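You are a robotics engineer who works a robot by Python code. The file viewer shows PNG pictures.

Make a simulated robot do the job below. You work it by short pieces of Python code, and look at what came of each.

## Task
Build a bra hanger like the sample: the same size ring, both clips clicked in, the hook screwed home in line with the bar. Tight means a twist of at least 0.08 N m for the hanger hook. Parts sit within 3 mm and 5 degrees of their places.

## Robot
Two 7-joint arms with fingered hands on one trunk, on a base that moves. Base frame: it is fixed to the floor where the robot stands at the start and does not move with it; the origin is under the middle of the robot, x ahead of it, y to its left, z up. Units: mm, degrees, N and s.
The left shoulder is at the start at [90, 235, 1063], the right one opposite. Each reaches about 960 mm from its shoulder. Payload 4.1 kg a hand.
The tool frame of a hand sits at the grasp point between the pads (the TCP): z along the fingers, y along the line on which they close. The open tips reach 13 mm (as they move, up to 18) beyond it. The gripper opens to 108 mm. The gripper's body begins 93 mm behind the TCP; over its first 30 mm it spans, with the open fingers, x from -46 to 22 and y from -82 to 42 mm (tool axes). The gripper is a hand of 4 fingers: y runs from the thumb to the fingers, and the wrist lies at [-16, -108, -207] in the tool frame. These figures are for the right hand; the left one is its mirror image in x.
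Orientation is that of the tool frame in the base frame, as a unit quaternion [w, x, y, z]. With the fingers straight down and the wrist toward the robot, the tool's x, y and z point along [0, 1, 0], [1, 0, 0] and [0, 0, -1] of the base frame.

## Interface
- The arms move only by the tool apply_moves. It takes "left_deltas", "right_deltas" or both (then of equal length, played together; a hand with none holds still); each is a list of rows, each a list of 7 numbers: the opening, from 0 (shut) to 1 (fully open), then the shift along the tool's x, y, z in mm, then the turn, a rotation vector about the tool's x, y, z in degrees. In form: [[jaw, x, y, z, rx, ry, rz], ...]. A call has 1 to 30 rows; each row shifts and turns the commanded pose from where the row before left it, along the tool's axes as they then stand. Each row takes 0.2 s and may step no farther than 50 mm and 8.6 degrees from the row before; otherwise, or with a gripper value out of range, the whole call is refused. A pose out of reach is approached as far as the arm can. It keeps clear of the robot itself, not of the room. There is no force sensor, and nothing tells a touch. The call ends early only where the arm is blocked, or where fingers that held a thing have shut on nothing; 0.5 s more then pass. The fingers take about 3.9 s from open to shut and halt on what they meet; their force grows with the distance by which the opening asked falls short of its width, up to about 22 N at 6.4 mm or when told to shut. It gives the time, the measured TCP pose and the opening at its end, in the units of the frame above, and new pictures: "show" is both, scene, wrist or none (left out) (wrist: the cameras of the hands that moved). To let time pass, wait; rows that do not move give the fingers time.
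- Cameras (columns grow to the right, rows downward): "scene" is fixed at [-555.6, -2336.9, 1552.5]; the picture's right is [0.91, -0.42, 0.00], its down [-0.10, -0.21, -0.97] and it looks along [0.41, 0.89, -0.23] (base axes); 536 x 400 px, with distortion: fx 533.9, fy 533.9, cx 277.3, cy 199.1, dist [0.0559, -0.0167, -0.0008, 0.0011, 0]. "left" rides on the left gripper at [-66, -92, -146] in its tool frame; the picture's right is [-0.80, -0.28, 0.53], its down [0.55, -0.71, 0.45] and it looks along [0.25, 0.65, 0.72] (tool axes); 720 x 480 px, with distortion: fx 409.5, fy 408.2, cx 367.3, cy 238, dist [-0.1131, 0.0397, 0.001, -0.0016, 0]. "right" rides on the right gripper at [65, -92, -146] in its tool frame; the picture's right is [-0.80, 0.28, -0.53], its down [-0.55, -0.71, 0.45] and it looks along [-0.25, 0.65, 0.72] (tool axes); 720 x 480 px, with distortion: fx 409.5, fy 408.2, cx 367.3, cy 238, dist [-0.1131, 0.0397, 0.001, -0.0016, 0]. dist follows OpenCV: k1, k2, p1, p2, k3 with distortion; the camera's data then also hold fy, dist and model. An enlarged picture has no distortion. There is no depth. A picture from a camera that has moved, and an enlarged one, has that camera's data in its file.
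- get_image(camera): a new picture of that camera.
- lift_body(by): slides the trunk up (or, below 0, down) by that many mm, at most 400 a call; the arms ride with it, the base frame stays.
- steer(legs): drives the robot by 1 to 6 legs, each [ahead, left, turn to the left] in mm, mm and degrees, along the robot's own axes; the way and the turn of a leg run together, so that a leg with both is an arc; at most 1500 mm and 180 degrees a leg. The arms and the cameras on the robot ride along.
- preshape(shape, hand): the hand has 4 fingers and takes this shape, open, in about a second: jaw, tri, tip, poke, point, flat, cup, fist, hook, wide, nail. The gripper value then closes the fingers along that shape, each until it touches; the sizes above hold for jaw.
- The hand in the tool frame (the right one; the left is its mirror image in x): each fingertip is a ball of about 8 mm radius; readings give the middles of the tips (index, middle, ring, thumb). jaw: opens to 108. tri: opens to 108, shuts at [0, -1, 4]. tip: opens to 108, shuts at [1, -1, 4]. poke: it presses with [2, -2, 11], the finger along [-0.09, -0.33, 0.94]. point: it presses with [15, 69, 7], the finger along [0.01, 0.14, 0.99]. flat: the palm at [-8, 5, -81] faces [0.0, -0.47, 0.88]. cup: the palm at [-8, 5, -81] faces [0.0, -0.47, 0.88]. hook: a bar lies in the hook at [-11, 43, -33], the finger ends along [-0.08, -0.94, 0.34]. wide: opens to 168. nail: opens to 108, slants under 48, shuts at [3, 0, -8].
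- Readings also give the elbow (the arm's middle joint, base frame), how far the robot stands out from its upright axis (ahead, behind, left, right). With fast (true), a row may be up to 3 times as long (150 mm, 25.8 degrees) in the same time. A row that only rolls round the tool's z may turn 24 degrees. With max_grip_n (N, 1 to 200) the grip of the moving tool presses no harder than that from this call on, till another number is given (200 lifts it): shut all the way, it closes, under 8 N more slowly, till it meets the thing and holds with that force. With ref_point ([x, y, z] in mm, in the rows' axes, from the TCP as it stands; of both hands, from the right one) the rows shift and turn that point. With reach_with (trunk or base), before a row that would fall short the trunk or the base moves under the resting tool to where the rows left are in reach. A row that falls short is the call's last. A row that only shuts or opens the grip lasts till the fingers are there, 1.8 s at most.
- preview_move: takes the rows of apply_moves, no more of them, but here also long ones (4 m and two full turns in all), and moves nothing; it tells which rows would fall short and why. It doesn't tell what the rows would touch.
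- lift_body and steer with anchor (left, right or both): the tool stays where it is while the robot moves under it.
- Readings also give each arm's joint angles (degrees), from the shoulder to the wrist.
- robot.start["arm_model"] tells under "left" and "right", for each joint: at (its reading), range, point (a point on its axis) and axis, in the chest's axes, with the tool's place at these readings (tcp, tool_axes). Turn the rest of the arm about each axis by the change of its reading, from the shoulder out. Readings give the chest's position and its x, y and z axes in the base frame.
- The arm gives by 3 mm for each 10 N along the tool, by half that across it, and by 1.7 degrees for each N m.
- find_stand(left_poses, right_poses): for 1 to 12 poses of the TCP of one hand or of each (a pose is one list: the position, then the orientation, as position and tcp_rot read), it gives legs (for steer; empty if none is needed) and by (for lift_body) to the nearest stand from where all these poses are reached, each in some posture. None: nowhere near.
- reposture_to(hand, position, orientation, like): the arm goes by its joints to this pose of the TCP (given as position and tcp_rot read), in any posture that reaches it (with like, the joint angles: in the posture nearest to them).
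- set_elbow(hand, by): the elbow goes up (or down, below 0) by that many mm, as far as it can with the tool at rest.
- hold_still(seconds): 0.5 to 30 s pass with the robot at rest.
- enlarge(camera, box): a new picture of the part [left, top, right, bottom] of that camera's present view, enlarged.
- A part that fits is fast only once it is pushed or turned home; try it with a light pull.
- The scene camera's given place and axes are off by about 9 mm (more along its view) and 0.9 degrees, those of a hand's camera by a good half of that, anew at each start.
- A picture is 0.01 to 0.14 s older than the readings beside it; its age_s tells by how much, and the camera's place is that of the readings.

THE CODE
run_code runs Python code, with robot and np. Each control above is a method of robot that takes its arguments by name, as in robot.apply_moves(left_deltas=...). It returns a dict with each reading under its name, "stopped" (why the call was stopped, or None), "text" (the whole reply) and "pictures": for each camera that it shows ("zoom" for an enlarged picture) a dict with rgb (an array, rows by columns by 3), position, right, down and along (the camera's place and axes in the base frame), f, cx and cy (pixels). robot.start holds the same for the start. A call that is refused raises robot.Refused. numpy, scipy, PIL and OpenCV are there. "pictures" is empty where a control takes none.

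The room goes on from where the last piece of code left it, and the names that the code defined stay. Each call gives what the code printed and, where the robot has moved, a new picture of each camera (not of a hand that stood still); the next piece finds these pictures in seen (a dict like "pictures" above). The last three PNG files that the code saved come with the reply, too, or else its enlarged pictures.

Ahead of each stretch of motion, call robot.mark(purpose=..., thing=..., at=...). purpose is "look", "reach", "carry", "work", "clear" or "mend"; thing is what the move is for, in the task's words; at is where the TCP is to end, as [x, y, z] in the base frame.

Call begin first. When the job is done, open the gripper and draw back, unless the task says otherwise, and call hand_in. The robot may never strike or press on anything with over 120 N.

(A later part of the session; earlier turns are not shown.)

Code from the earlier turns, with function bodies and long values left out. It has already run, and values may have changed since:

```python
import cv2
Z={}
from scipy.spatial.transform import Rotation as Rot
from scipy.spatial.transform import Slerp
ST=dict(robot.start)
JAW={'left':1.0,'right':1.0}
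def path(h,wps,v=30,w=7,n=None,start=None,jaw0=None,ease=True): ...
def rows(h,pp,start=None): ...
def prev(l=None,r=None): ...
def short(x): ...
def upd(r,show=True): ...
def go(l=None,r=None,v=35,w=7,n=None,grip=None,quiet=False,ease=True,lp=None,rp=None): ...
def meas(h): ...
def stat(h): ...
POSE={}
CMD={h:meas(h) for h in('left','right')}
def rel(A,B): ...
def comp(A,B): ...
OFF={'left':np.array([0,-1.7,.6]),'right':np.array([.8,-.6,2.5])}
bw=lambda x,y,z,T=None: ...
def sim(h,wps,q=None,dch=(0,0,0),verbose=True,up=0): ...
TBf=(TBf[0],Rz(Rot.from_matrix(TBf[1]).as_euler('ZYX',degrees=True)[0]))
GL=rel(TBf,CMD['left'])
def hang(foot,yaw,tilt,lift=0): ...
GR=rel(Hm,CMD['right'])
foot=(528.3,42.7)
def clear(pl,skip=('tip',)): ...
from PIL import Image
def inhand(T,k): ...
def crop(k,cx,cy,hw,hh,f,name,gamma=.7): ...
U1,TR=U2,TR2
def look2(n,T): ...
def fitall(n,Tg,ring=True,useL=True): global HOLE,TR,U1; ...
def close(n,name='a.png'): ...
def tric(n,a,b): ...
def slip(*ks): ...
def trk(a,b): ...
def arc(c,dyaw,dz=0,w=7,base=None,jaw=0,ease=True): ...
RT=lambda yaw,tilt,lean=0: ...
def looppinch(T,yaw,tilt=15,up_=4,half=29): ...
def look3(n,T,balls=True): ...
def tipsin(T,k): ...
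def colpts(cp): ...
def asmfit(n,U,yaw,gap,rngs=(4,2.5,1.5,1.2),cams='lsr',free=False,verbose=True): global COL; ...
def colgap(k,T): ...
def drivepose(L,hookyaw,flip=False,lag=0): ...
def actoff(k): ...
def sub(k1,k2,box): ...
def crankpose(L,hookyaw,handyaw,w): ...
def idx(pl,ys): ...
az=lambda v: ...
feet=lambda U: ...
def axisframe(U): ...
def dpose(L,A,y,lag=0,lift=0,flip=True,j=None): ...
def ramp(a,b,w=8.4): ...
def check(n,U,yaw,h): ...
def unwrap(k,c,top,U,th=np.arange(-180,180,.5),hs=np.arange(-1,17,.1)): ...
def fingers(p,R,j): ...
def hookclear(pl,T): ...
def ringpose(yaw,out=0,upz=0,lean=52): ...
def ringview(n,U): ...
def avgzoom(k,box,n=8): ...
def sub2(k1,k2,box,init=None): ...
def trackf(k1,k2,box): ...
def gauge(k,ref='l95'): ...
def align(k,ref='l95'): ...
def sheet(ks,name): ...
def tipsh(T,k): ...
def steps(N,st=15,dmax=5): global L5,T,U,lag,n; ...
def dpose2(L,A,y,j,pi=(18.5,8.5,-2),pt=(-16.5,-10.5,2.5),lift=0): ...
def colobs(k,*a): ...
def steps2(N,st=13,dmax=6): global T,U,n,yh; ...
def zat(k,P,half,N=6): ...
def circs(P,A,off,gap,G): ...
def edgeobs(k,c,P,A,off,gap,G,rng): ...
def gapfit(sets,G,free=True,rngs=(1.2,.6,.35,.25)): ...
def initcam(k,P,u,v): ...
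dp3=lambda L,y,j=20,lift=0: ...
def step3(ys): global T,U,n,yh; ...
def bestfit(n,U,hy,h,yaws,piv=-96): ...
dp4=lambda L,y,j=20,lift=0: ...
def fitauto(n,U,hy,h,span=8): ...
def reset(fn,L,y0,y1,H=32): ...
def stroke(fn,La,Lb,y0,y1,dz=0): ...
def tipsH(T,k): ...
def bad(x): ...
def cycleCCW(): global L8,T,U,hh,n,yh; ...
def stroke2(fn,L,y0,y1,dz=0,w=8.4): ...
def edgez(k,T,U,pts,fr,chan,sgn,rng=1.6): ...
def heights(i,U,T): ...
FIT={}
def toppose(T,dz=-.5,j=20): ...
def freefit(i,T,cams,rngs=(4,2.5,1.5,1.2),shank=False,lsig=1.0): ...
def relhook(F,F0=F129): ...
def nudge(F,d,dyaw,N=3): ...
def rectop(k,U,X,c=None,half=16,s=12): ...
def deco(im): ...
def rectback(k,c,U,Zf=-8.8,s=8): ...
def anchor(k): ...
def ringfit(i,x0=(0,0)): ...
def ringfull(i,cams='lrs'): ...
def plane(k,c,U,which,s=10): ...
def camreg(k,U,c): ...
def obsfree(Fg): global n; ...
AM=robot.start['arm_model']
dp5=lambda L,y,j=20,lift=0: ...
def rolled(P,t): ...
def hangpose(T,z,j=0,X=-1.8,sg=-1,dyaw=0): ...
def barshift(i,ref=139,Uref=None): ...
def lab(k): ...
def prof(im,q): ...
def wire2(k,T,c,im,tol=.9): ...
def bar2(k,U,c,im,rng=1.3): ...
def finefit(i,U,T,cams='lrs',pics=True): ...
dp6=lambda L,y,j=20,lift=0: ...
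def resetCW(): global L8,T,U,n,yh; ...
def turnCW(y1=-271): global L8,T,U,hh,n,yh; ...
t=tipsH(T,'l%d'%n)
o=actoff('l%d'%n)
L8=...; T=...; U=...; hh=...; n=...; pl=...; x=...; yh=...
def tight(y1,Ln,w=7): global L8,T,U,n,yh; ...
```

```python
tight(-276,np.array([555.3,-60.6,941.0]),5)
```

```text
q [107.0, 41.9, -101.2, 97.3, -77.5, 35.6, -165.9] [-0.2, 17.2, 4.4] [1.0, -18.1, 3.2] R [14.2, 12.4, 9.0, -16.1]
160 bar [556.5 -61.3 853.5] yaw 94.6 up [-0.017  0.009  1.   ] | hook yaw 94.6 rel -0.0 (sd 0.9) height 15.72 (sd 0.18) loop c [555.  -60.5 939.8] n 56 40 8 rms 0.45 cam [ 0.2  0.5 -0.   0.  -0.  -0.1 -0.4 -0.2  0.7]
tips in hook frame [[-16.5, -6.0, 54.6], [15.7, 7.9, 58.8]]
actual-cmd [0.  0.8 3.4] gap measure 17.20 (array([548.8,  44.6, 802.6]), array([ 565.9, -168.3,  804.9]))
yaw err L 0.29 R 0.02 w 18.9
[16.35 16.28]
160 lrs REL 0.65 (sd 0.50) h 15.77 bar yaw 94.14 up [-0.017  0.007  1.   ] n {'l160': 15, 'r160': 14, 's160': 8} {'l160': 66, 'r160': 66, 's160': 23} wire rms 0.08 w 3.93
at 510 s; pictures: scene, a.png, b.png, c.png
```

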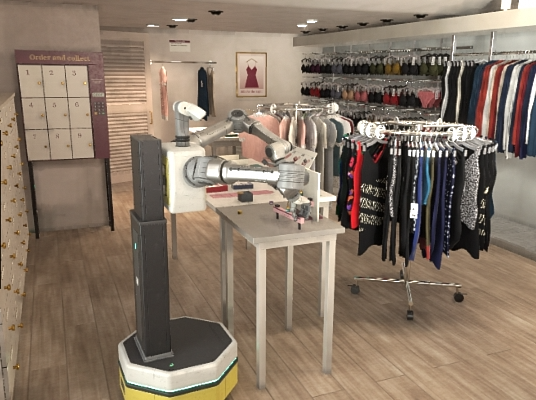

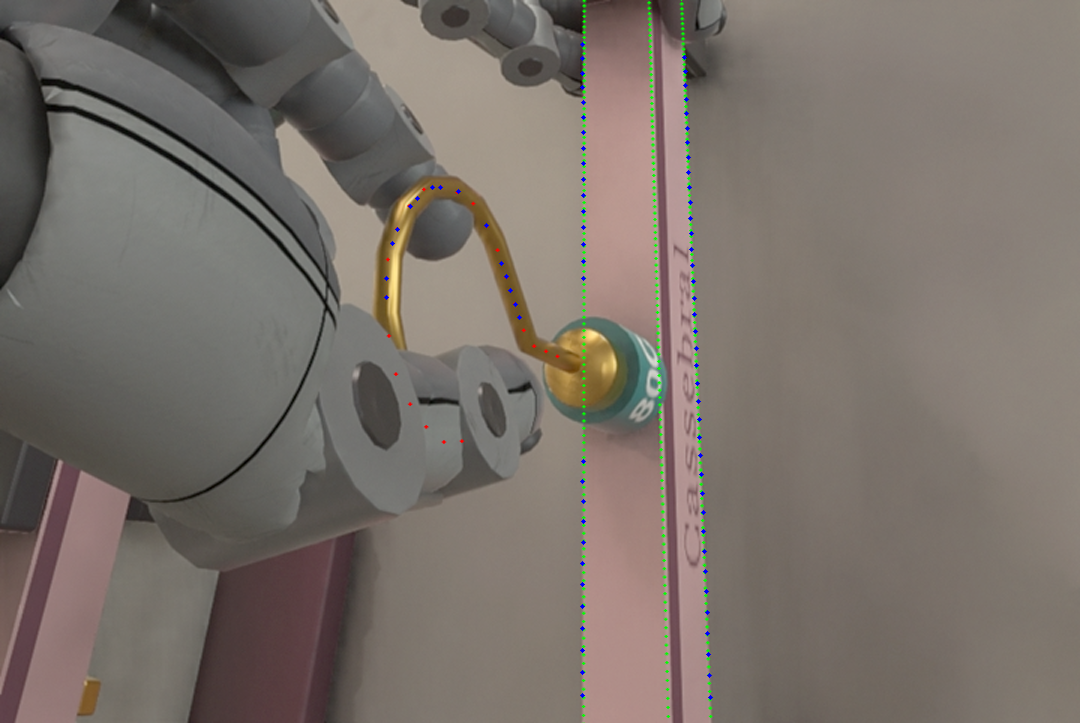

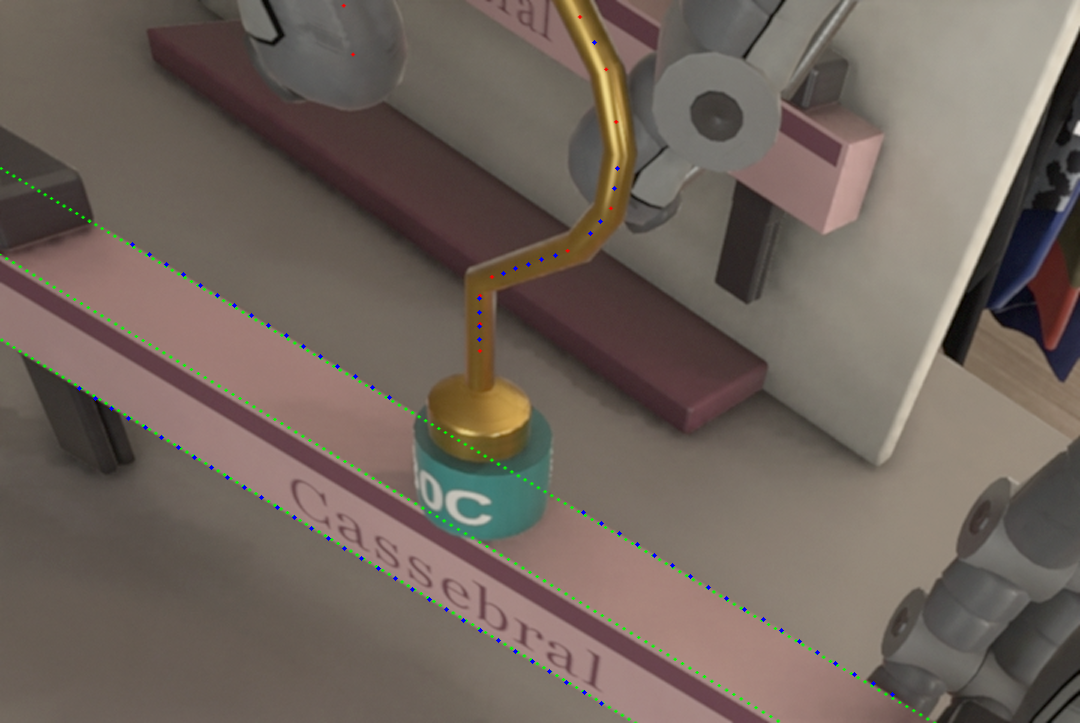

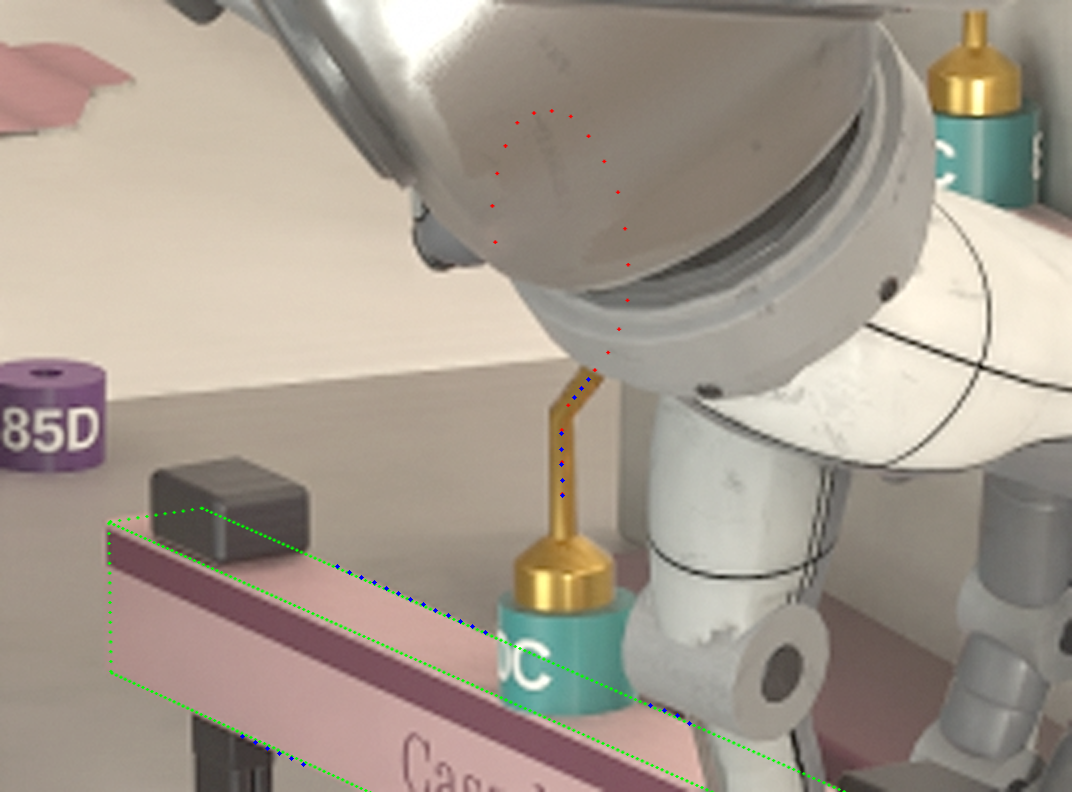

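```python
tight(-279.5,np.array([556.5,-60.5,941.5]),5)
```

```text
q [100.4, 42.5, -92.8, 95.9, -79.7, 41.4, -171.2] [0.0, 17.9, 3.8] [1.0, -18.1, 3.2] R [14.0, 12.4, 8.5, -16.1]
161 bar [561.6 -60.8 853.7] yaw 91.5 up [-0.045  0.009  0.999] | hook yaw 91.3 rel -0.2 (sd 0.9) height 15.68 (sd 0.18) loop c [557.7 -60.  939.9] n 56 41 8 rms 0.52 cam [ 1.1  0.7 -0.3  0.  -0.  -0.1 -1.3 -0.3  1.2]
tips in hook frame [[-18.2, -6.4, 53.4], [14.7, 7.7, 57.3]]
actual-cmd [1.7 0.1 1.3] gap measure 17.21 (array([561. ,  45.5, 802.9]), array([ 566.6, -168. ,  805.1]))
yaw err L 0.16 R -0.07 w 20.9
[16.37 16.26]
161 lrs REL 0.65 (sd 0.50) h 16.09 bar yaw 90.92 up [-0.048 -0.001  0.999] n {'l161': 16, 'r161': 14, 's161': 7} {'l161': 65, 'r161': 65, 's161': 24} wire rms 0.10 w 3.94
at 511 s; pictures: scene, left, a.png, b.png, c.png
```

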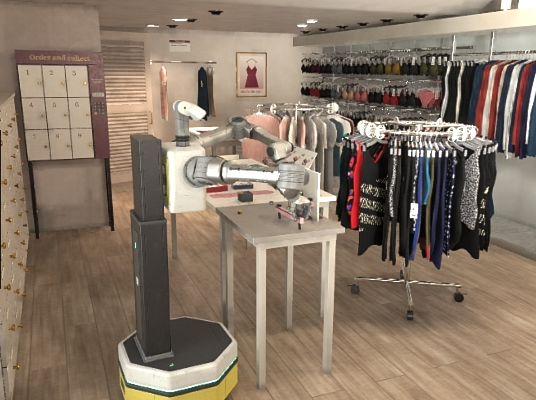

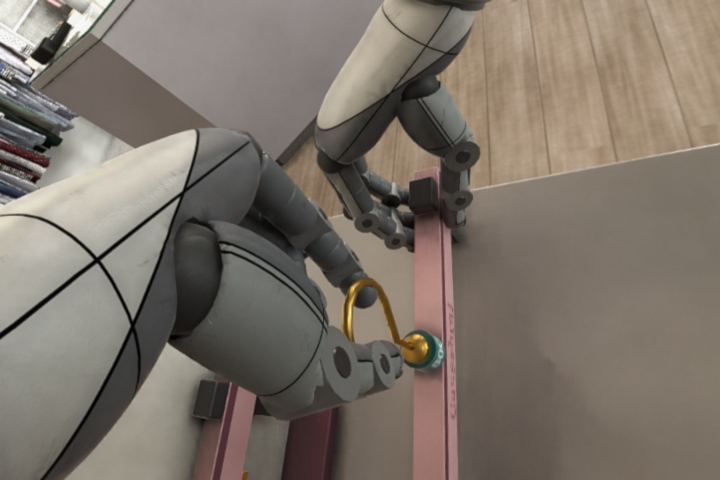

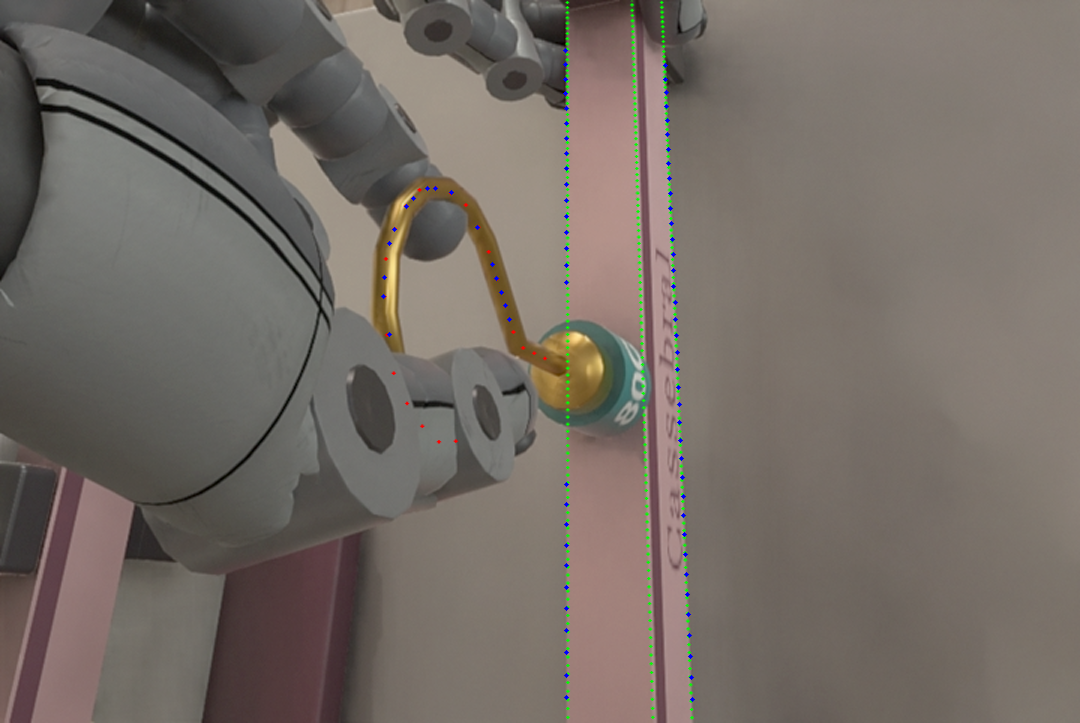

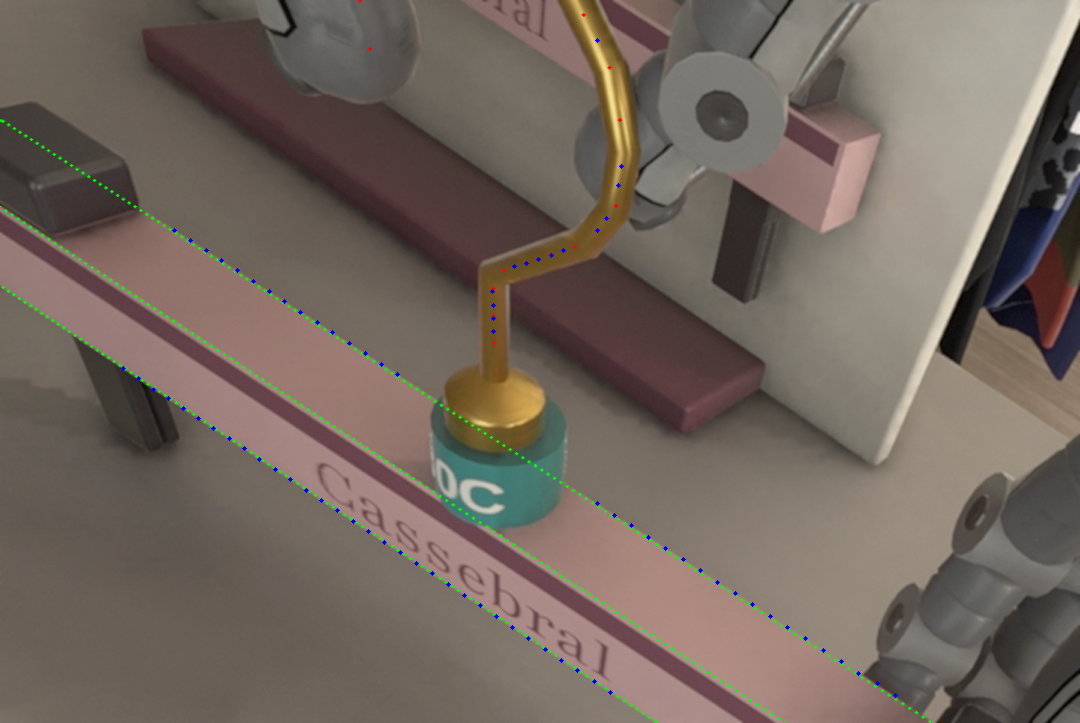

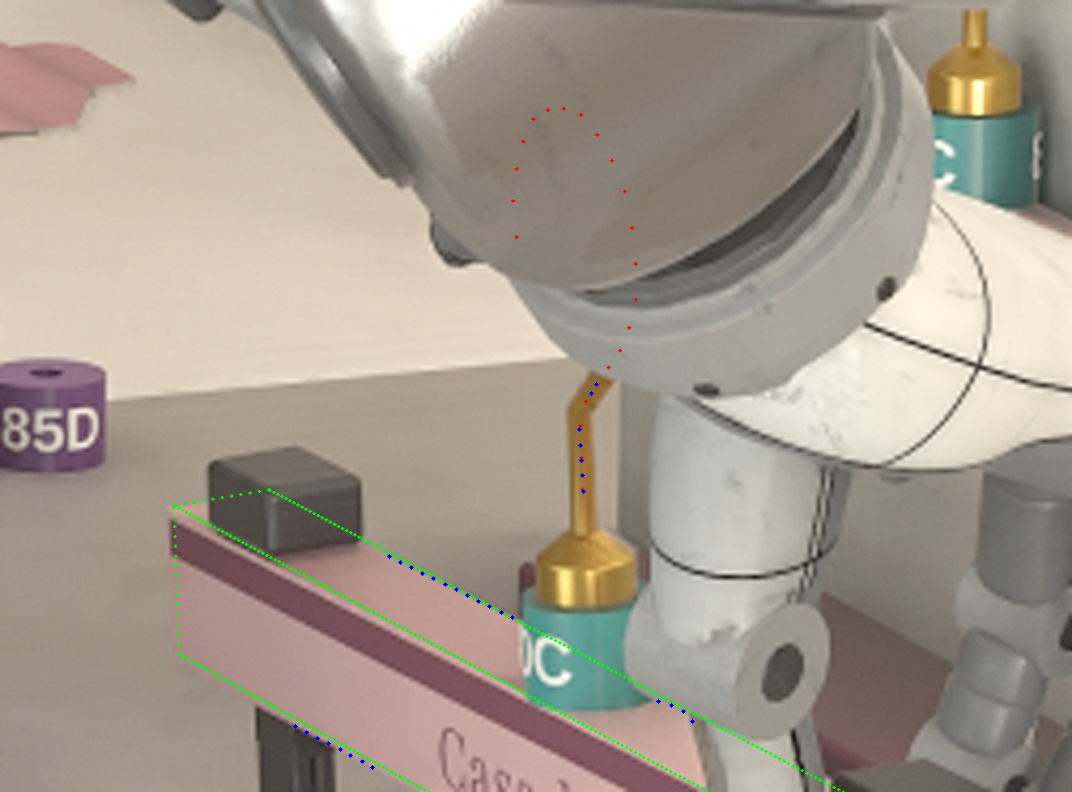

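```python
print('GL',GL,'\nGR',GR,'\nTBf',TBf,'\nU1',U1)
for k in POSE:
    if k[1:].isdigit() and 41<=int(k[1:])<=47:
        print(k,'L',POSE[k]['left'][0],'z',POSE[k]['left'][1][:,2],'y',POSE[k]['left'][1][:,1],'| R',POSE[k]['right'][0],'z',POSE[k]['right'][1][:,2],'y',POSE[k]['right'][1][:,1])
print(meas('right'))
ks=[k for k in Z if k[1:].isdigit() and 42<=int(k[1:])<=46]
th=[cv2.putText(cv2.resize(Z[k]['rgb'],(480,330)),k,(5,20),0,.7,(255,255,0),2) for k in ks][-12:]
th+= [th[0]*0]*(-len(th)%3)
Image.fromarray(np.vstack([np.hstack(th[i:i+3]) for i in range(0,len(th),3)])).save('a.png')
```

```text
GL (array([0.654, 8.779, 1.788]), array([[ 0.058,  0.998,  0.035],
       [ 0.998, -0.058, -0.002],
       [ 0.   ,  0.035, -0.999]])) 
GR (array([  1.113, -95.413,  -4.581]), array([[ 0.259,  0.   , -0.966],
       [ 0.966,  0.   ,  0.259],
       [ 0.   , -1.   , -0.   ]])) 
TBf (array([559.928,   6.648, 810.456]), array([[ 0.83 ,  0.557,  0.   ],
       [-0.557,  0.83 , -0.   ],
       [-0.   ,  0.   ,  1.   ]])) 
U1 (array([550.107, -62.583, 853.409]), array([[-0.   , -0.183, -0.983],
       [ 0.001,  0.983, -0.183],
       [ 1.   , -0.001, -0.   ]]))
l41 L [567.4  14.6 814. ] z [ 0.029 -0.017 -0.999] y [ 0.798 -0.602  0.033] | R [488.  -82.5 816.1] z [ 0.159  0.392 -0.906] y [ 0.915 -0.404 -0.014]
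r41 L [567.4  14.6 814. ] z [ 0.029 -0.017 -0.999] y [ 0.798 -0.602  0.033] | R [488.  -82.5 816.1] z [ 0.159  0.392 -0.906] y [ 0.915 -0.404 -0.014]
s41 L [567.4  14.6 814. ] z [ 0.029 -0.017 -0.999] y [ 0.798 -0.602  0.033] | R [488.  -82.5 816.1] z [ 0.159  0.392 -0.906] y [ 0.915 -0.404 -0.014]
l42 L [567.1  14.7 813.9] z [ 0.03  -0.016 -0.999] y [ 0.798 -0.602  0.034] | R [503.8 -64.3 815.3] z [ 0.193  0.405 -0.894] y [ 0.91  -0.415  0.009]
s42 L [567.1  14.7 813.9] z [ 0.03  -0.016 -0.999] y [ 0.798 -0.602  0.034] | R [503.8 -64.3 815.3] z [ 0.193  0.405 -0.894] y [ 0.91  -0.415  0.009]
s43 L [528.6 -58.8 844.2] z [ 0.706 -0.19  -0.683] y [ 0.644 -0.231  0.73 ] | R [ 530.6 -181.7  874.7] z [-0.597  0.421 -0.683] y [ 0.681 -0.185 -0.709]
l43 L [528.6 -58.8 844.2] z [ 0.706 -0.19  -0.683] y [ 0.644 -0.231  0.73 ] | R [ 530.6 -181.7  874.7] z [-0.597  0.421 -0.683] y [ 0.681 -0.185 -0.709]
s44 L [528.6 -59.1 844.1] z [ 0.707 -0.189 -0.681] y [ 0.643 -0.23   0.731] | R [ 496.9 -161.7  841.2] z [-0.573  0.453 -0.683] y [ 0.673 -0.215 -0.707]
s45 L [528.7 -59.3 843.9] z [ 0.707 -0.188 -0.682] y [ 0.643 -0.231  0.73 ] | R [ 500.  -161.6  841.1] z [-0.572  0.453 -0.684] y [ 0.676 -0.212 -0.706]
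s46 L [498.5 -51.5 870.5] z [ 0.707 -0.189 -0.681] y [ 0.643 -0.23   0.731] | R [ 500.2 -161.8  841.1] z [-0.572  0.455 -0.683] y [ 0.674 -0.214 -0.707]
s47 L [410.9 166.1 845.5] z [ 0.015 -0.034 -0.999] y [ 0.26  -0.965  0.037] | R [ 569.9 -156.   855.3] z [-0.057  0.245 -0.968] y [ 0.978  0.209 -0.005]
l47 L [410.9 166.1 845.5] z [ 0.015 -0.034 -0.999] y [ 0.26  -0.965  0.037] | R [ 569.9 -156.   855.3] z [-0.057  0.245 -0.968] y [ 0.978  0.209 -0.005]
r47 L [410.9 166.1 845.5] z [ 0.015 -0.034 -0.999] y [ 0.26  -0.965  0.037] | R [ 569.9 -156.   855.3] z [-0.057  0.245 -0.968] y [ 0.978  0.209 -0.005]
(array([ 566.4, -155.4,  855.2]), array([[-0.225,  0.973,  0.044],
       [ 0.942,  0.206,  0.264],
       [ 0.248,  0.101, -0.963]]))
at 511 s; pictures: a.png
```

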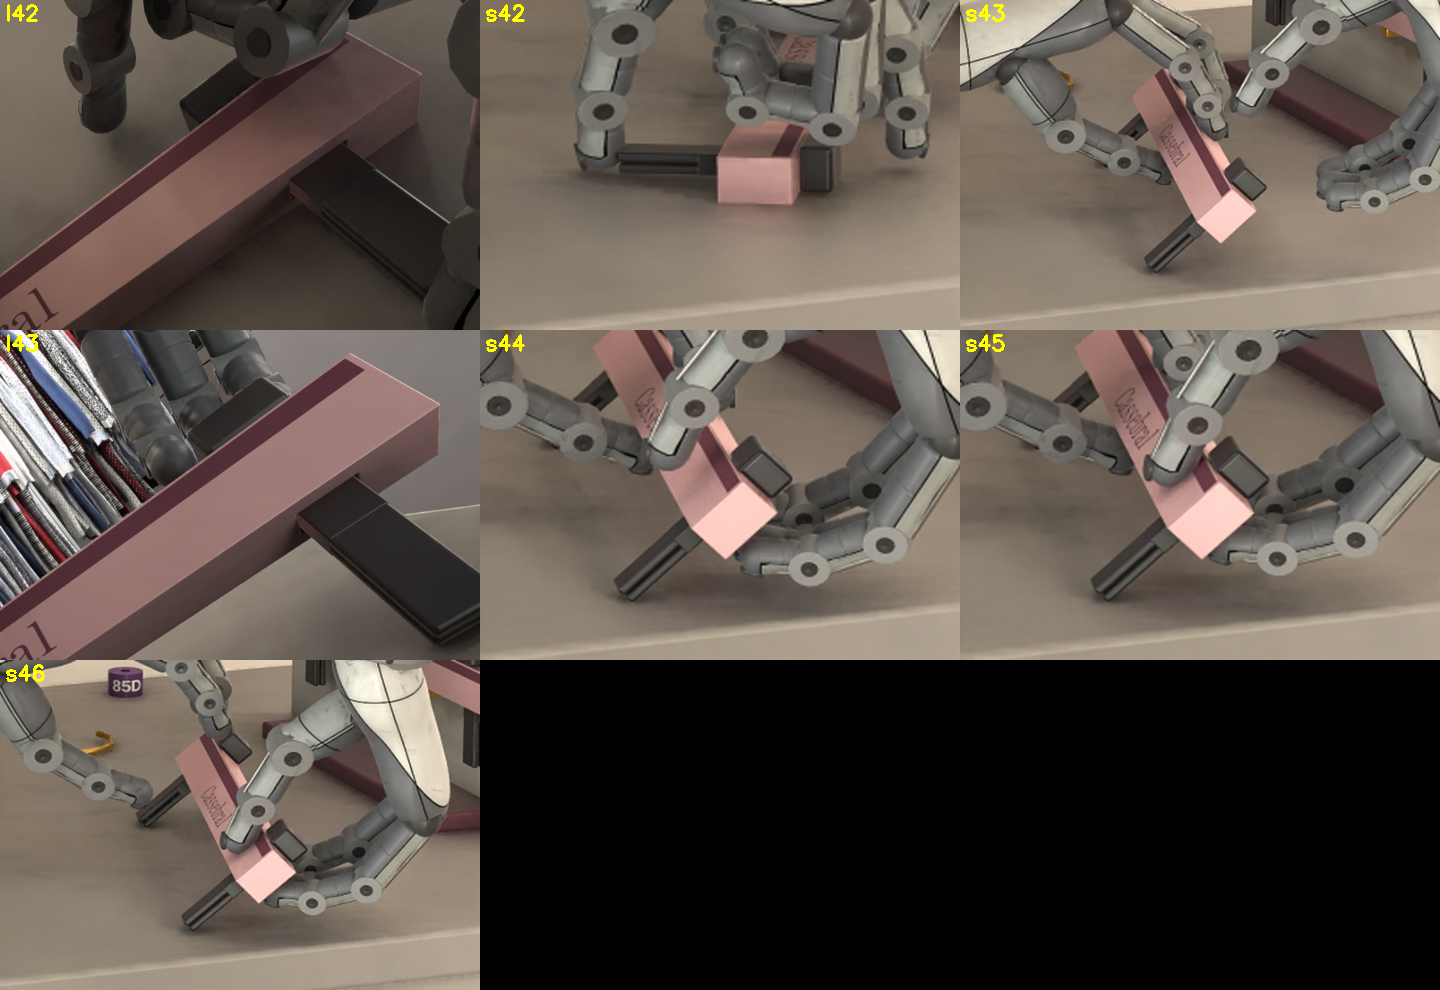

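```python
import inspect
stat('left');stat('right')
print(U,T,n)
for c in ('scene','left','right'):
    Image.fromarray(robot.get_image(camera=c)['pictures'][c]['rgb']).save(c+'.png')
```

```text
t 511.2 left pos [555.8 -63.  941.2] err [ 0.625 -0.54   1.578] rot err [-0.25, 0.38, 0.16] w 20.9 
  q [100.4, 42.5, -92.8, 95.9, -79.7, 41.4, -171.2] elbow [444.9, 342.8, 1244.7] chest [4.9, -1.7, 1117.8] 
  tips [[0.0, 17.9, 3.8], [8.7, -3.7, -51.2], [27.1, -7.1, -60.1], [1.0, -18.1, 3.2]]
t 511.2 right pos [ 566.4 -155.4  855.2] err [0.341 0.007 3.286] rot err [0.15, 0.23, -0.07] w 12.7 
  q [70.5, 71.7, -76.2, 119.9, -128.4, 44.6, -106.6] elbow [326.2, -536.8, 1148.4] chest [4.9, -1.7, 1117.8] 
  tips [[9.4, 14.0, 3.7], [-8.7, 12.4, 4.0], [-27.7, 8.5, -2.0], [-0.7, -16.1, 3.0]]
(array([561.564, -60.813, 853.74 ]), array([[-0.045, -0.026, -0.999],
       [ 0.009,  1.   , -0.026],
       [ 0.999, -0.01 , -0.045]])) (array([560.284, -60.558, 882.189]), array([[-0.022, -0.999, -0.045],
       [ 1.   , -0.022,  0.009],
       [-0.01 , -0.045,  0.999]])) 162
at 511 s; pictures: scene.png, left.png, right.png
```

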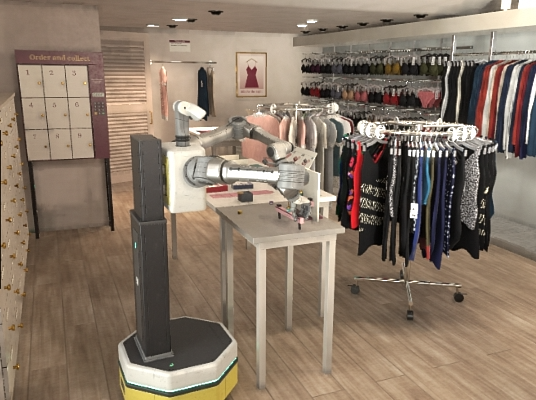

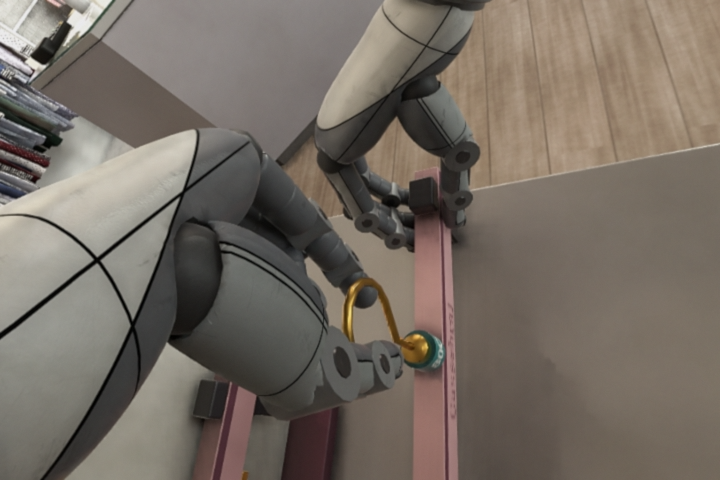

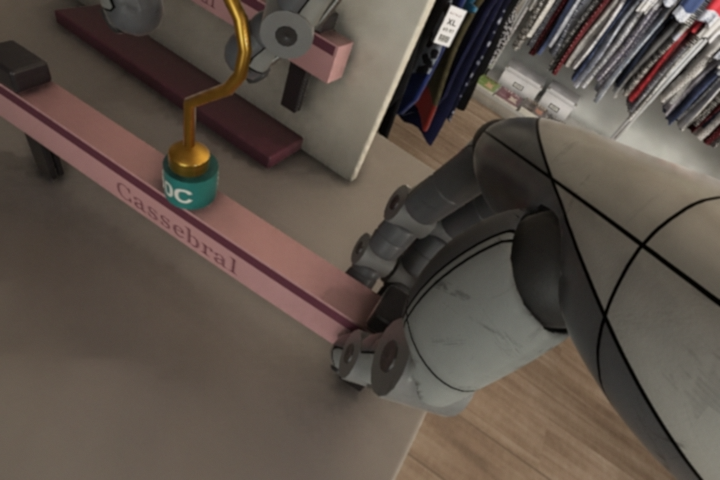

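```python
for k in ['s43','s44','s45','s46']:
    for h in('left','right'):
        p,R=POSE[k][h];print(k,h,np.round((POSE[k]['tips'][h]-p)@R,0).tolist(),'tip z',np.round(POSE[k]['tips'][h][:,2]))
print('foot',foot,feet(U))
print(np.round(hang((535,44),8,90)[1],2),hang((535,44),8,90)[0])
GL2=(GL[0]+[0,29.5,0],GL[1])
print('GR now',rel(U,meas('right')))
for yw in (-16,-8,0):
    T45=hang((537,44),yw,45);Tm=hang((537,44),(yw+8)/2,67)
    print('--- yaw',yw,np.round(T45[0]))
    g=comp(T45,GR);gm=comp(Tm,GR)
    sim('right',[gm,g,(g[0]-45*g[1][:,2],g[1])])
    l=comp(T45,GL2);Tf=hang((530,64),yw,5,2);lf=comp(Tf,GL2)
    a=dp6(np.array([554.5,-61,941.5]),-226,44);b=dp6(np.array([554.5,-61,941.5]),-226,44,40)
    sim('left',[a,b,(l[0]-110*l[1][:,2],l[1]),l,lf])
```

```text
s43 left [[-8.0, 14.0, 4.0], [10.0, 14.0, 5.0], [27.0, 15.0, -1.0], [1.0, -22.0, 3.0]] tip z [852. 852. 857. 826.]
s43 right [[8.0, 32.0, 5.0], [-10.0, 31.0, 4.0], [-27.0, 33.0, -0.0], [-3.0, -33.0, 3.0]] tip z [850. 848. 847. 895.]
s44 left [[-9.0, 15.0, 5.0], [10.0, 14.0, 5.0], [27.0, 15.0, -0.0], [1.0, -22.0, 3.0]] tip z [851. 852. 856. 826.]
s44 right [[8.0, 20.0, 4.0], [-9.0, 23.0, 4.0], [-27.0, 23.0, -0.0], [-1.0, -23.0, 2.0]] tip z [826. 820. 820. 856.]
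s45 left [[-9.0, 15.0, 5.0], [10.0, 14.0, 5.0], [27.0, 15.0, -0.0], [1.0, -22.0, 3.0]] tip z [851. 852. 856. 826.]
s45 right [[9.0, 14.0, 5.0], [-10.0, 14.0, 5.0], [-27.0, 14.0, 0.0], [-0.0, -15.0, 3.0]] tip z [830. 826. 826. 849.]
s46 left [[-9.0, 30.0, 4.0], [9.0, 29.0, 4.0], [27.0, 30.0, -1.0], [2.0, -30.0, 3.0]] tip z [889. 889. 894. 847.]
s46 right [[9.0, 14.0, 4.0], [-10.0, 14.0, 5.0], [-26.0, 13.0, 0.0], [-0.0, -15.0, 3.0]] tip z [830. 826. 826. 849.]
foot (528.3, 42.7) (array([561. ,  45.5, 802.9]), array([ 566.6, -168. ,  805.1]))
[[ 0.   -0.14 -0.99]
 [ 0.    0.99 -0.14]
 [ 1.    0.    0.  ]] [546.15  -62.283 851.8  ]
GR now (array([  0.391, -94.69 ,  -2.403]), array([[ 0.266,  0.059, -0.962],
       [ 0.945,  0.18 ,  0.273],
       [ 0.189, -0.982, -0.008]]))
--- yaw -16 [539. -68. 840.]
right start [  70.   72.  -76.  120. -128.   45. -107.] elbow [ 327. -540. 1146.]
  [ 544. -159.  849.] [  76.   66.  -80.  106.  -97.   60. -110.] err 0 elbow [ 361. -509. 1152.] min z 1149 wrist [ 516. -227. 1071.]
  [ 516. -160.  837.] [  72.   64.  -81.   97.  -79.   67. -110.] err 0 elbow [ 366. -505. 1128.] min z 1128 wrist [ 557. -244. 1052.]
  [ 543. -180.  868.] [  74.   65.  -80.   92.  -75.   71. -115.] err 0 elbow [ 364. -507. 1141.] min z 1135 wrist [ 583. -264. 1083.]
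left start [ 100.   42.  -93.   96.  -80.   41. -171.] elbow [ 446.  340. 1243.]
  [555. -64. 940.] [ 116.   33. -103.  100. -100.   57.  -93.] err 0 elbow [ 432.  253. 1322.] min z 1252 wrist [ 465.  -31. 1153.]
  [555. -64. 980.] [ 119.   35. -101.  100.  -96.   58.  -97.] err 0 elbow [ 421.  263. 1341.] min z 1332 wrist [ 465.  -31. 1193.]
  [471.  -8. 917.] [ 124.    0. -126.  140. -156.  113.  -14.] err 2 elbow [ 398.   44. 1287.] min z 1279 wrist [263.  75. 981.]
  [549. -31. 842.] [ 117.   -4. -137.  122. -162.  102.  -13.] err 0 elbow [ 411.   34. 1232.] min z 1232 wrist [339.  53. 904.]
  [559. -16. 814.] [ 129.    8. -138.  113. -151.   38.  -23.] err 0 elbow [ 393.   83. 1336.] min z 1244 wrist [ 439.   43. 1006.]
--- yaw -8 [554. -66. 840.]
right start [  70.   72.  -76.  120. -128.   45. -107.] elbow [ 327. -540. 1146.]
  [ 558. -158.  849.] [  76.   65.  -81.  102.  -94.   58. -118.] err 0 elbow [ 368. -503. 1152.] min z 1149 wrist [ 534. -227. 1071.]
  [ 545. -161.  837.] [  74.   59.  -82.   88.  -76.   70. -123.] err 0 elbow [ 385. -484. 1126.] min z 1126 wrist [ 597. -238. 1052.]
  [ 574. -177.  868.] [  76.   60.  -81.   83.  -73.   74. -128.] err 0 elbow [ 388. -480. 1138.] min z 1132 wrist [ 626. -254. 1083.]
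left start [ 100.   42.  -93.   96.  -80.   41. -171.] elbow [ 446.  340. 1243.]
  [555. -64. 940.] [ 116.   33. -103.  100. -100.   57.  -93.] err 0 elbow [ 432.  253. 1322.] min z 1252 wrist [ 465.  -31. 1153.]
  [555. -64. 980.] [ 119.   35. -101.  100.  -96.   58.  -97.] err 0 elbow [ 421.  263. 1341.] min z 1332 wrist [ 465.  -31. 1193.]
  [479. -17. 917.] [ 122.    1. -121.  135. -147.  113.  -18.] err 0 elbow [ 402.   48. 1283.] min z 1274 wrist [260.  37. 980.]
  [559. -28. 842.] [ 114.   -1. -131.  118. -157.  103.  -19.] err 0 elbow [ 425.   57. 1228.] min z 1228 wrist [340.  26. 904.]
  [570. -11. 814.] [ 123.   15. -131.  109. -137.   43.  -40.] err 0 elbow [ 420.  135. 1322.] min z 1238 wrist [ 443.   30. 1006.]
--- yaw 0 [570. -63. 840.]
right start [  70.   72.  -76.  120. -128.   45. -107.] elbow [ 327. -540. 1146.]
  [ 572. -156.  849.] [  77.   63.  -82.   98.  -91.   57. -125.] err 0 elbow [ 375. -495. 1151.] min z 1149 wrist [ 553. -227. 1071.]
  [ 574. -158.  837.] [  76.   55.  -84.   79.  -73.   73. -135.] err 0 elbow [ 406. -457. 1123.] min z 1123 wrist [ 635. -227. 1052.]
  [ 604. -170.  868.] [  78.   54.  -83.   73.  -71.   77. -139.] err 0 elbow [ 413. -447. 1135.] min z 1129 wrist [ 666. -239. 1083.]
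left start [ 100.   42.  -93.   96.  -80.   41. -171.] elbow [ 446.  340. 1243.]
  [555. -64. 940.] [ 116.   33. -103.  100. -100.   57.  -93.] err 0 elbow [ 432.  253. 1322.] min z 1252 wrist [ 465.  -31. 1153.]
  [555. -64. 980.] [ 119.   35. -101.  100.  -96.   58.  -97.] err 0 elbow [ 421.  263. 1341.] min z 1332 wrist [ 465.  -31. 1193.]
  [488. -24. 917.] [ 121.    1. -117.  128. -139.  113.  -21.] err 0 elbow [ 405.   50. 1278.] min z 1278 wrist [264.  -1. 980.]
  [569. -25. 842.] [ 113.    0. -128.  114. -150.  103.  -23.] err 0 elbow [ 429.   63. 1222.] min z 1222 wrist [344.  -2. 904.]
  [580.  -5. 814.] [ 118.   20. -125.  106. -129.   51.  -49.] err 0 elbow [ 438.  172. 1302.] min z 1232 wrist [ 448.   18. 1006.]
at 511 s; pictures: none, as the robot has not moved
```

```python
print(AM['left']['range'])
YW=-10
T45=hang((537,44),YW,45);l45=comp(T45,GL2)
Lm=np.array([554.5,-61,941.5])
ys=[-276,-269,-261.5,-254,-246.5,-239,-232]
fr=[.1,.4,.75,1,1,1,1];js=[20,20,20,25,30.5,36,41];lf_=[0,0,0,0,0,2,8]
pl=[dp6(L8+f*(Lm-L8),y,j,li) for y,f,j,li in zip(ys,fr,js,lf_)]
Rs=Slerp([0,1],Rot.from_matrix([pl[-1][1],l45[1]]))
SBY=(np.array([466,-12,935.]),Rs(.85).as_matrix())
wps=[(pl[-1][0]+[0,14,30],Rs(.08).as_matrix(),52/108,16),(np.array([520,-22,990.]),Rs(.3).as_matrix(),64/108,24),(SBY[0],SBY[1],80/108,26)]
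pl+=path('left',wps,start=pl[-1][:2],jaw0=pl[-1][2],ease=False)
Urel=hang((535,44),8,90);Trel=comp(Urel,rel(U,T))
h1=hookclear(pl,T);h2=hookclear(pl,Trel)
for a,r,x1,x2 in zip(pl,rows('left',pl),h1,h2): print(np.round(a[0]),'yaw %.0f'%az(a[1][:,1]),np.round(r,1),x1,x2)
print(clear(pl))
print(short(robot.preview_move(left_deltas=rows('left',pl))))
Tf=hang((530,64),YW,5,2)
print(short(prev(l=pl[::3]+[SBY,(l45[0]-50*l45[1][:,2],l45[1]),l45,comp(Tf,GL2)])))
sim('left',pl[6::3]+[SBY,(l45[0]-50*l45[1][:,2],l45[1]),l45,comp(Tf,GL2)]);
```

```text
[[-66.0, 170.0], [-23.0, 147.0], [-147.0, 147.0], [2.0, 144.0], [-164.0, 164.0], [-115.0, 115.0], [-172.0, 172.0]]
[555. -63. 940.] yaw -60 [ 0.2 -0.2  0.1 -0.   0.  -0.2 -3.5] (-3, 'itip') (-7, 'ttip')
[555. -63. 940.] yaw -53 [ 0.2 -0.5  0.  -0.   0.  -0.5 -7. ] (-2, 'itip') (-7, 'ttip')
[554. -63. 940.] yaw -46 [ 0.2 -0.6 -0.1  0.   0.  -0.5 -7.5] (0, 'itip') (-5, 't1')
[554. -63. 940.] yaw -38 [ 0.2 -0.4 -0.   0.   0.  -0.5 -7.5] (2, 'itip') (-3, 'ttip')
[554. -64. 940.] yaw -31 [ 0.3  0.1  0.2 -0.   0.  -0.5 -7.5] (6, 'itip') (0, 'ttip')
[554. -64. 942.] yaw -23 [ 0.3  0.1  0.1 -2.   0.  -0.5 -7.5] (11, 'itip') (3, 'ttip')
[554. -64. 948.] yaw -16 [ 0.4  0.1 -0.2 -6.   0.  -0.5 -7. ] (15, 'itip') (6, 'ttip')
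[554. -59. 963.] yaw -16 [  0.4   4.6  -2.4 -15.6  -1.8   0.1  -0.1] (17, 'itip') (12, 'ttip')
[554. -52. 975.] yaw -16 [  0.5   6.8  -2.4 -11.8  -1.8   0.1  -0.1] (23, 'itip') (22, 'ttip')
[549. -41. 983.] yaw -16 [ 0.5  8.7 -8.6 -7.7 -4.   0.3 -0.2] (28, 'itip') (36, 'ttip')
[530. -27. 989.] yaw -16 [  0.6   8.6 -21.1  -7.   -4.8   0.3  -0.3] (32, 'itip') (38, 'itip')
[515. -20. 990.] yaw -16 [  0.6   2.2 -16.5  -3.1  -5.4   0.4  -0.3] (38, 'itip') (41, 'itip')
[502. -17. 984.] yaw -15 [  0.6  -0.2 -14.5   1.9  -6.3   0.5  -0.4] (41, 'itip') (42, 'itip')
[489. -14. 973.] yaw -15 [  0.7  -0.9 -15.8   5.9  -6.3   0.5  -0.4] (43, 'itip') (40, 'itip')
[477. -13. 957.] yaw -15 [  0.7  -1.8 -18.    9.3  -6.3   0.5  -0.4] (45, 'itip') (39, 'itip')
[466. -12. 935.] yaw -15 [  0.7  -2.8 -20.9  12.2  -6.3   0.5  -0.4] (50, 'itip') (40, 'itip')
{'sample': (65, 'knuck', 5), 'right': (51, 'pip', 0), 'hanger': (75, 'pip', 0), 'table': (136, 'thumbbase', 15)}
every row is in reach
every row is in reach
left start [ 100.   42.  -93.   96.  -80.   41. -171.] elbow [ 446.  340. 1243.]
  [554. -64. 948.] [ 116.   35. -102.  101.  -99.   54. -100.] err 0 elbow [ 430.  265. 1323.] min z 1252 wrist [ 468.  -22. 1161.]
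  [549. -41. 983.] [ 120.   40. -103.  109. -107.   55.  -91.] err 0 elbow [ 408.  288. 1356.] min z 1341 wrist [ 436.    5. 1183.]
  [502. -17. 984.] [ 124.   38. -102.  131. -131.   72.  -60.] err 0 elbow [ 400.  271. 1372.] min z 1361 wrist [ 337.   38. 1141.]
  [466. -12. 935.] [ 115.   18. -108.  142. -152.  111.  -39.] err 0 elbow [ 443.  160. 1285.] min z 1285 wrist [ 260.   49. 1027.]
  [466. -12. 935.] [ 115.   18. -108.  142. -152.  111.  -39.] err 0 elbow [ 443.  160. 1285.] min z 1285 wrist [ 260.   49. 1027.]
  [520. -23. 876.] [ 112.    8. -122.  129. -162.  111.  -30.] err 0 elbow [ 444.  108. 1236.] min z 1236 wrist [303.  39. 939.]
  [556. -29. 842.] [ 111.    3. -129.  120. -162.  104.  -24.] err 0 elbow [ 438.   83. 1222.] min z 1222 wrist [339.  32. 904.]
  [567. -12. 814.] [ 121.   18. -129.  110. -138.   44.  -44.] err 0 elbow [ 427.  155. 1317.] min z 1232 wrist [ 442.   33. 1006.]
at 511 s; pictures: scene
```

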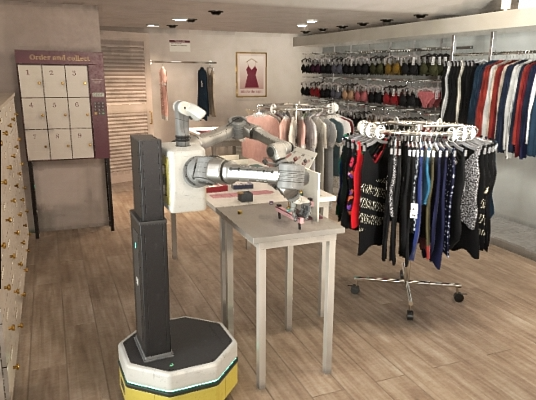

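```python
Lm=np.array([553,-61,941.5])
pl=[dp6(L8+f*(Lm-L8),y,j,li) for y,f,j,li in zip(ys,fr,js,lf_)]
Rs=Slerp([0,1],Rot.from_matrix([pl[-1][1],l45[1]]))
SBY=(np.array([484,-14,968.]),Rs(.6).as_matrix())
wps=[(pl[-1][0]+[0,14,28],Rs(.08).as_matrix(),52/108,16),(np.array([522,-23,986.]),Rs(.3).as_matrix(),64/108,22),(SBY[0],SBY[1],76/108,18)]
pl+=path('left',wps,start=pl[-1][:2],jaw0=pl[-1][2],ease=False)
print([round(az(a[1][:,1])) for a in pl]);print(hookclear(pl,Trel))
robot.mark(purpose='clear',thing='hanger hook',at=[float(v) for v in SBY[0]])
x=go(lp=pl)
if not bad(x):
    robot.mark(purpose='reach',thing='hanger bar',at=[float(v) for v in l45[0]])
    upd(robot.preshape(shape='jaw',hand='left'));JAW['left']=1.0;stat('left');stat('right')
n=163;look3(n,Trel)
```

```text
[-60, -53, -46, -38, -31, -23, -16, -16, -16, -16, -16, -16, -15, -15]
[(-7, 'ttip'), (-7, 'ttip'), (-5, 'ttip'), (-2, 'ttip'), (1, 'ttip'), (4, 'ttip'), (7, 'ttip'), (13, 'ttip'), (24, 'ttip'), (35, 'itip'), (36, 'itip'), (38, 'itip'), (38, 'itip'), (38, 'itip')]
t 515.2 left pos [485.7 -12.1 971.8] err [1.7 1.9 3.8] rot err [0.12, 0.08, -0.28] w 76.4 
  q [120.5, 33.5, -100.5, 137.6, -139.1, 85.7, -52.5] elbow [417.8, 245.6, 1349.8] chest [5.3, -1.7, 1118.4] 
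  tips [[-0.1, 44.9, 3.7], [8.7, -3.7, -51.2], [27.1, -7.1, -60.1], [5.1, -45.1, 2.8]]
t 516.1 left pos [485.  -13.8 973.4] err [1.  0.2 5.4] rot err [0.21, 0.15, -0.26] w 104.2 
  q [120.5, 33.5, -100.5, 137.5, -139.0, 85.7, -52.6] elbow [417.8, 245.6, 1349.8] chest [5.3, -1.8, 1118.4] 
  tips [[-7.9, 59.0, 4.0], [10.5, 58.4, 4.8], [27.4, 55.6, 2.3], [7.4, -61.9, 1.6]]
t 516.1 right pos [ 566.5 -155.2  854.8] err [0.441 0.207 2.886] rot err [-0.03, 0.31, 0.36] w 14.1 
  q [70.7, 71.7, -76.4, 119.6, -127.9, 44.2, -107.4] elbow [326.2, -536.8, 1148.4] chest [5.3, -1.8, 1118.4] 
  tips [[8.6, 12.2, 4.4], [-8.7, 12.4, 4.0], [-27.5, 10.4, -1.3], [-0.7, -16.1, 3.0]]
at 516 s; pictures: scene, left, a.png, b.png, c.png
```

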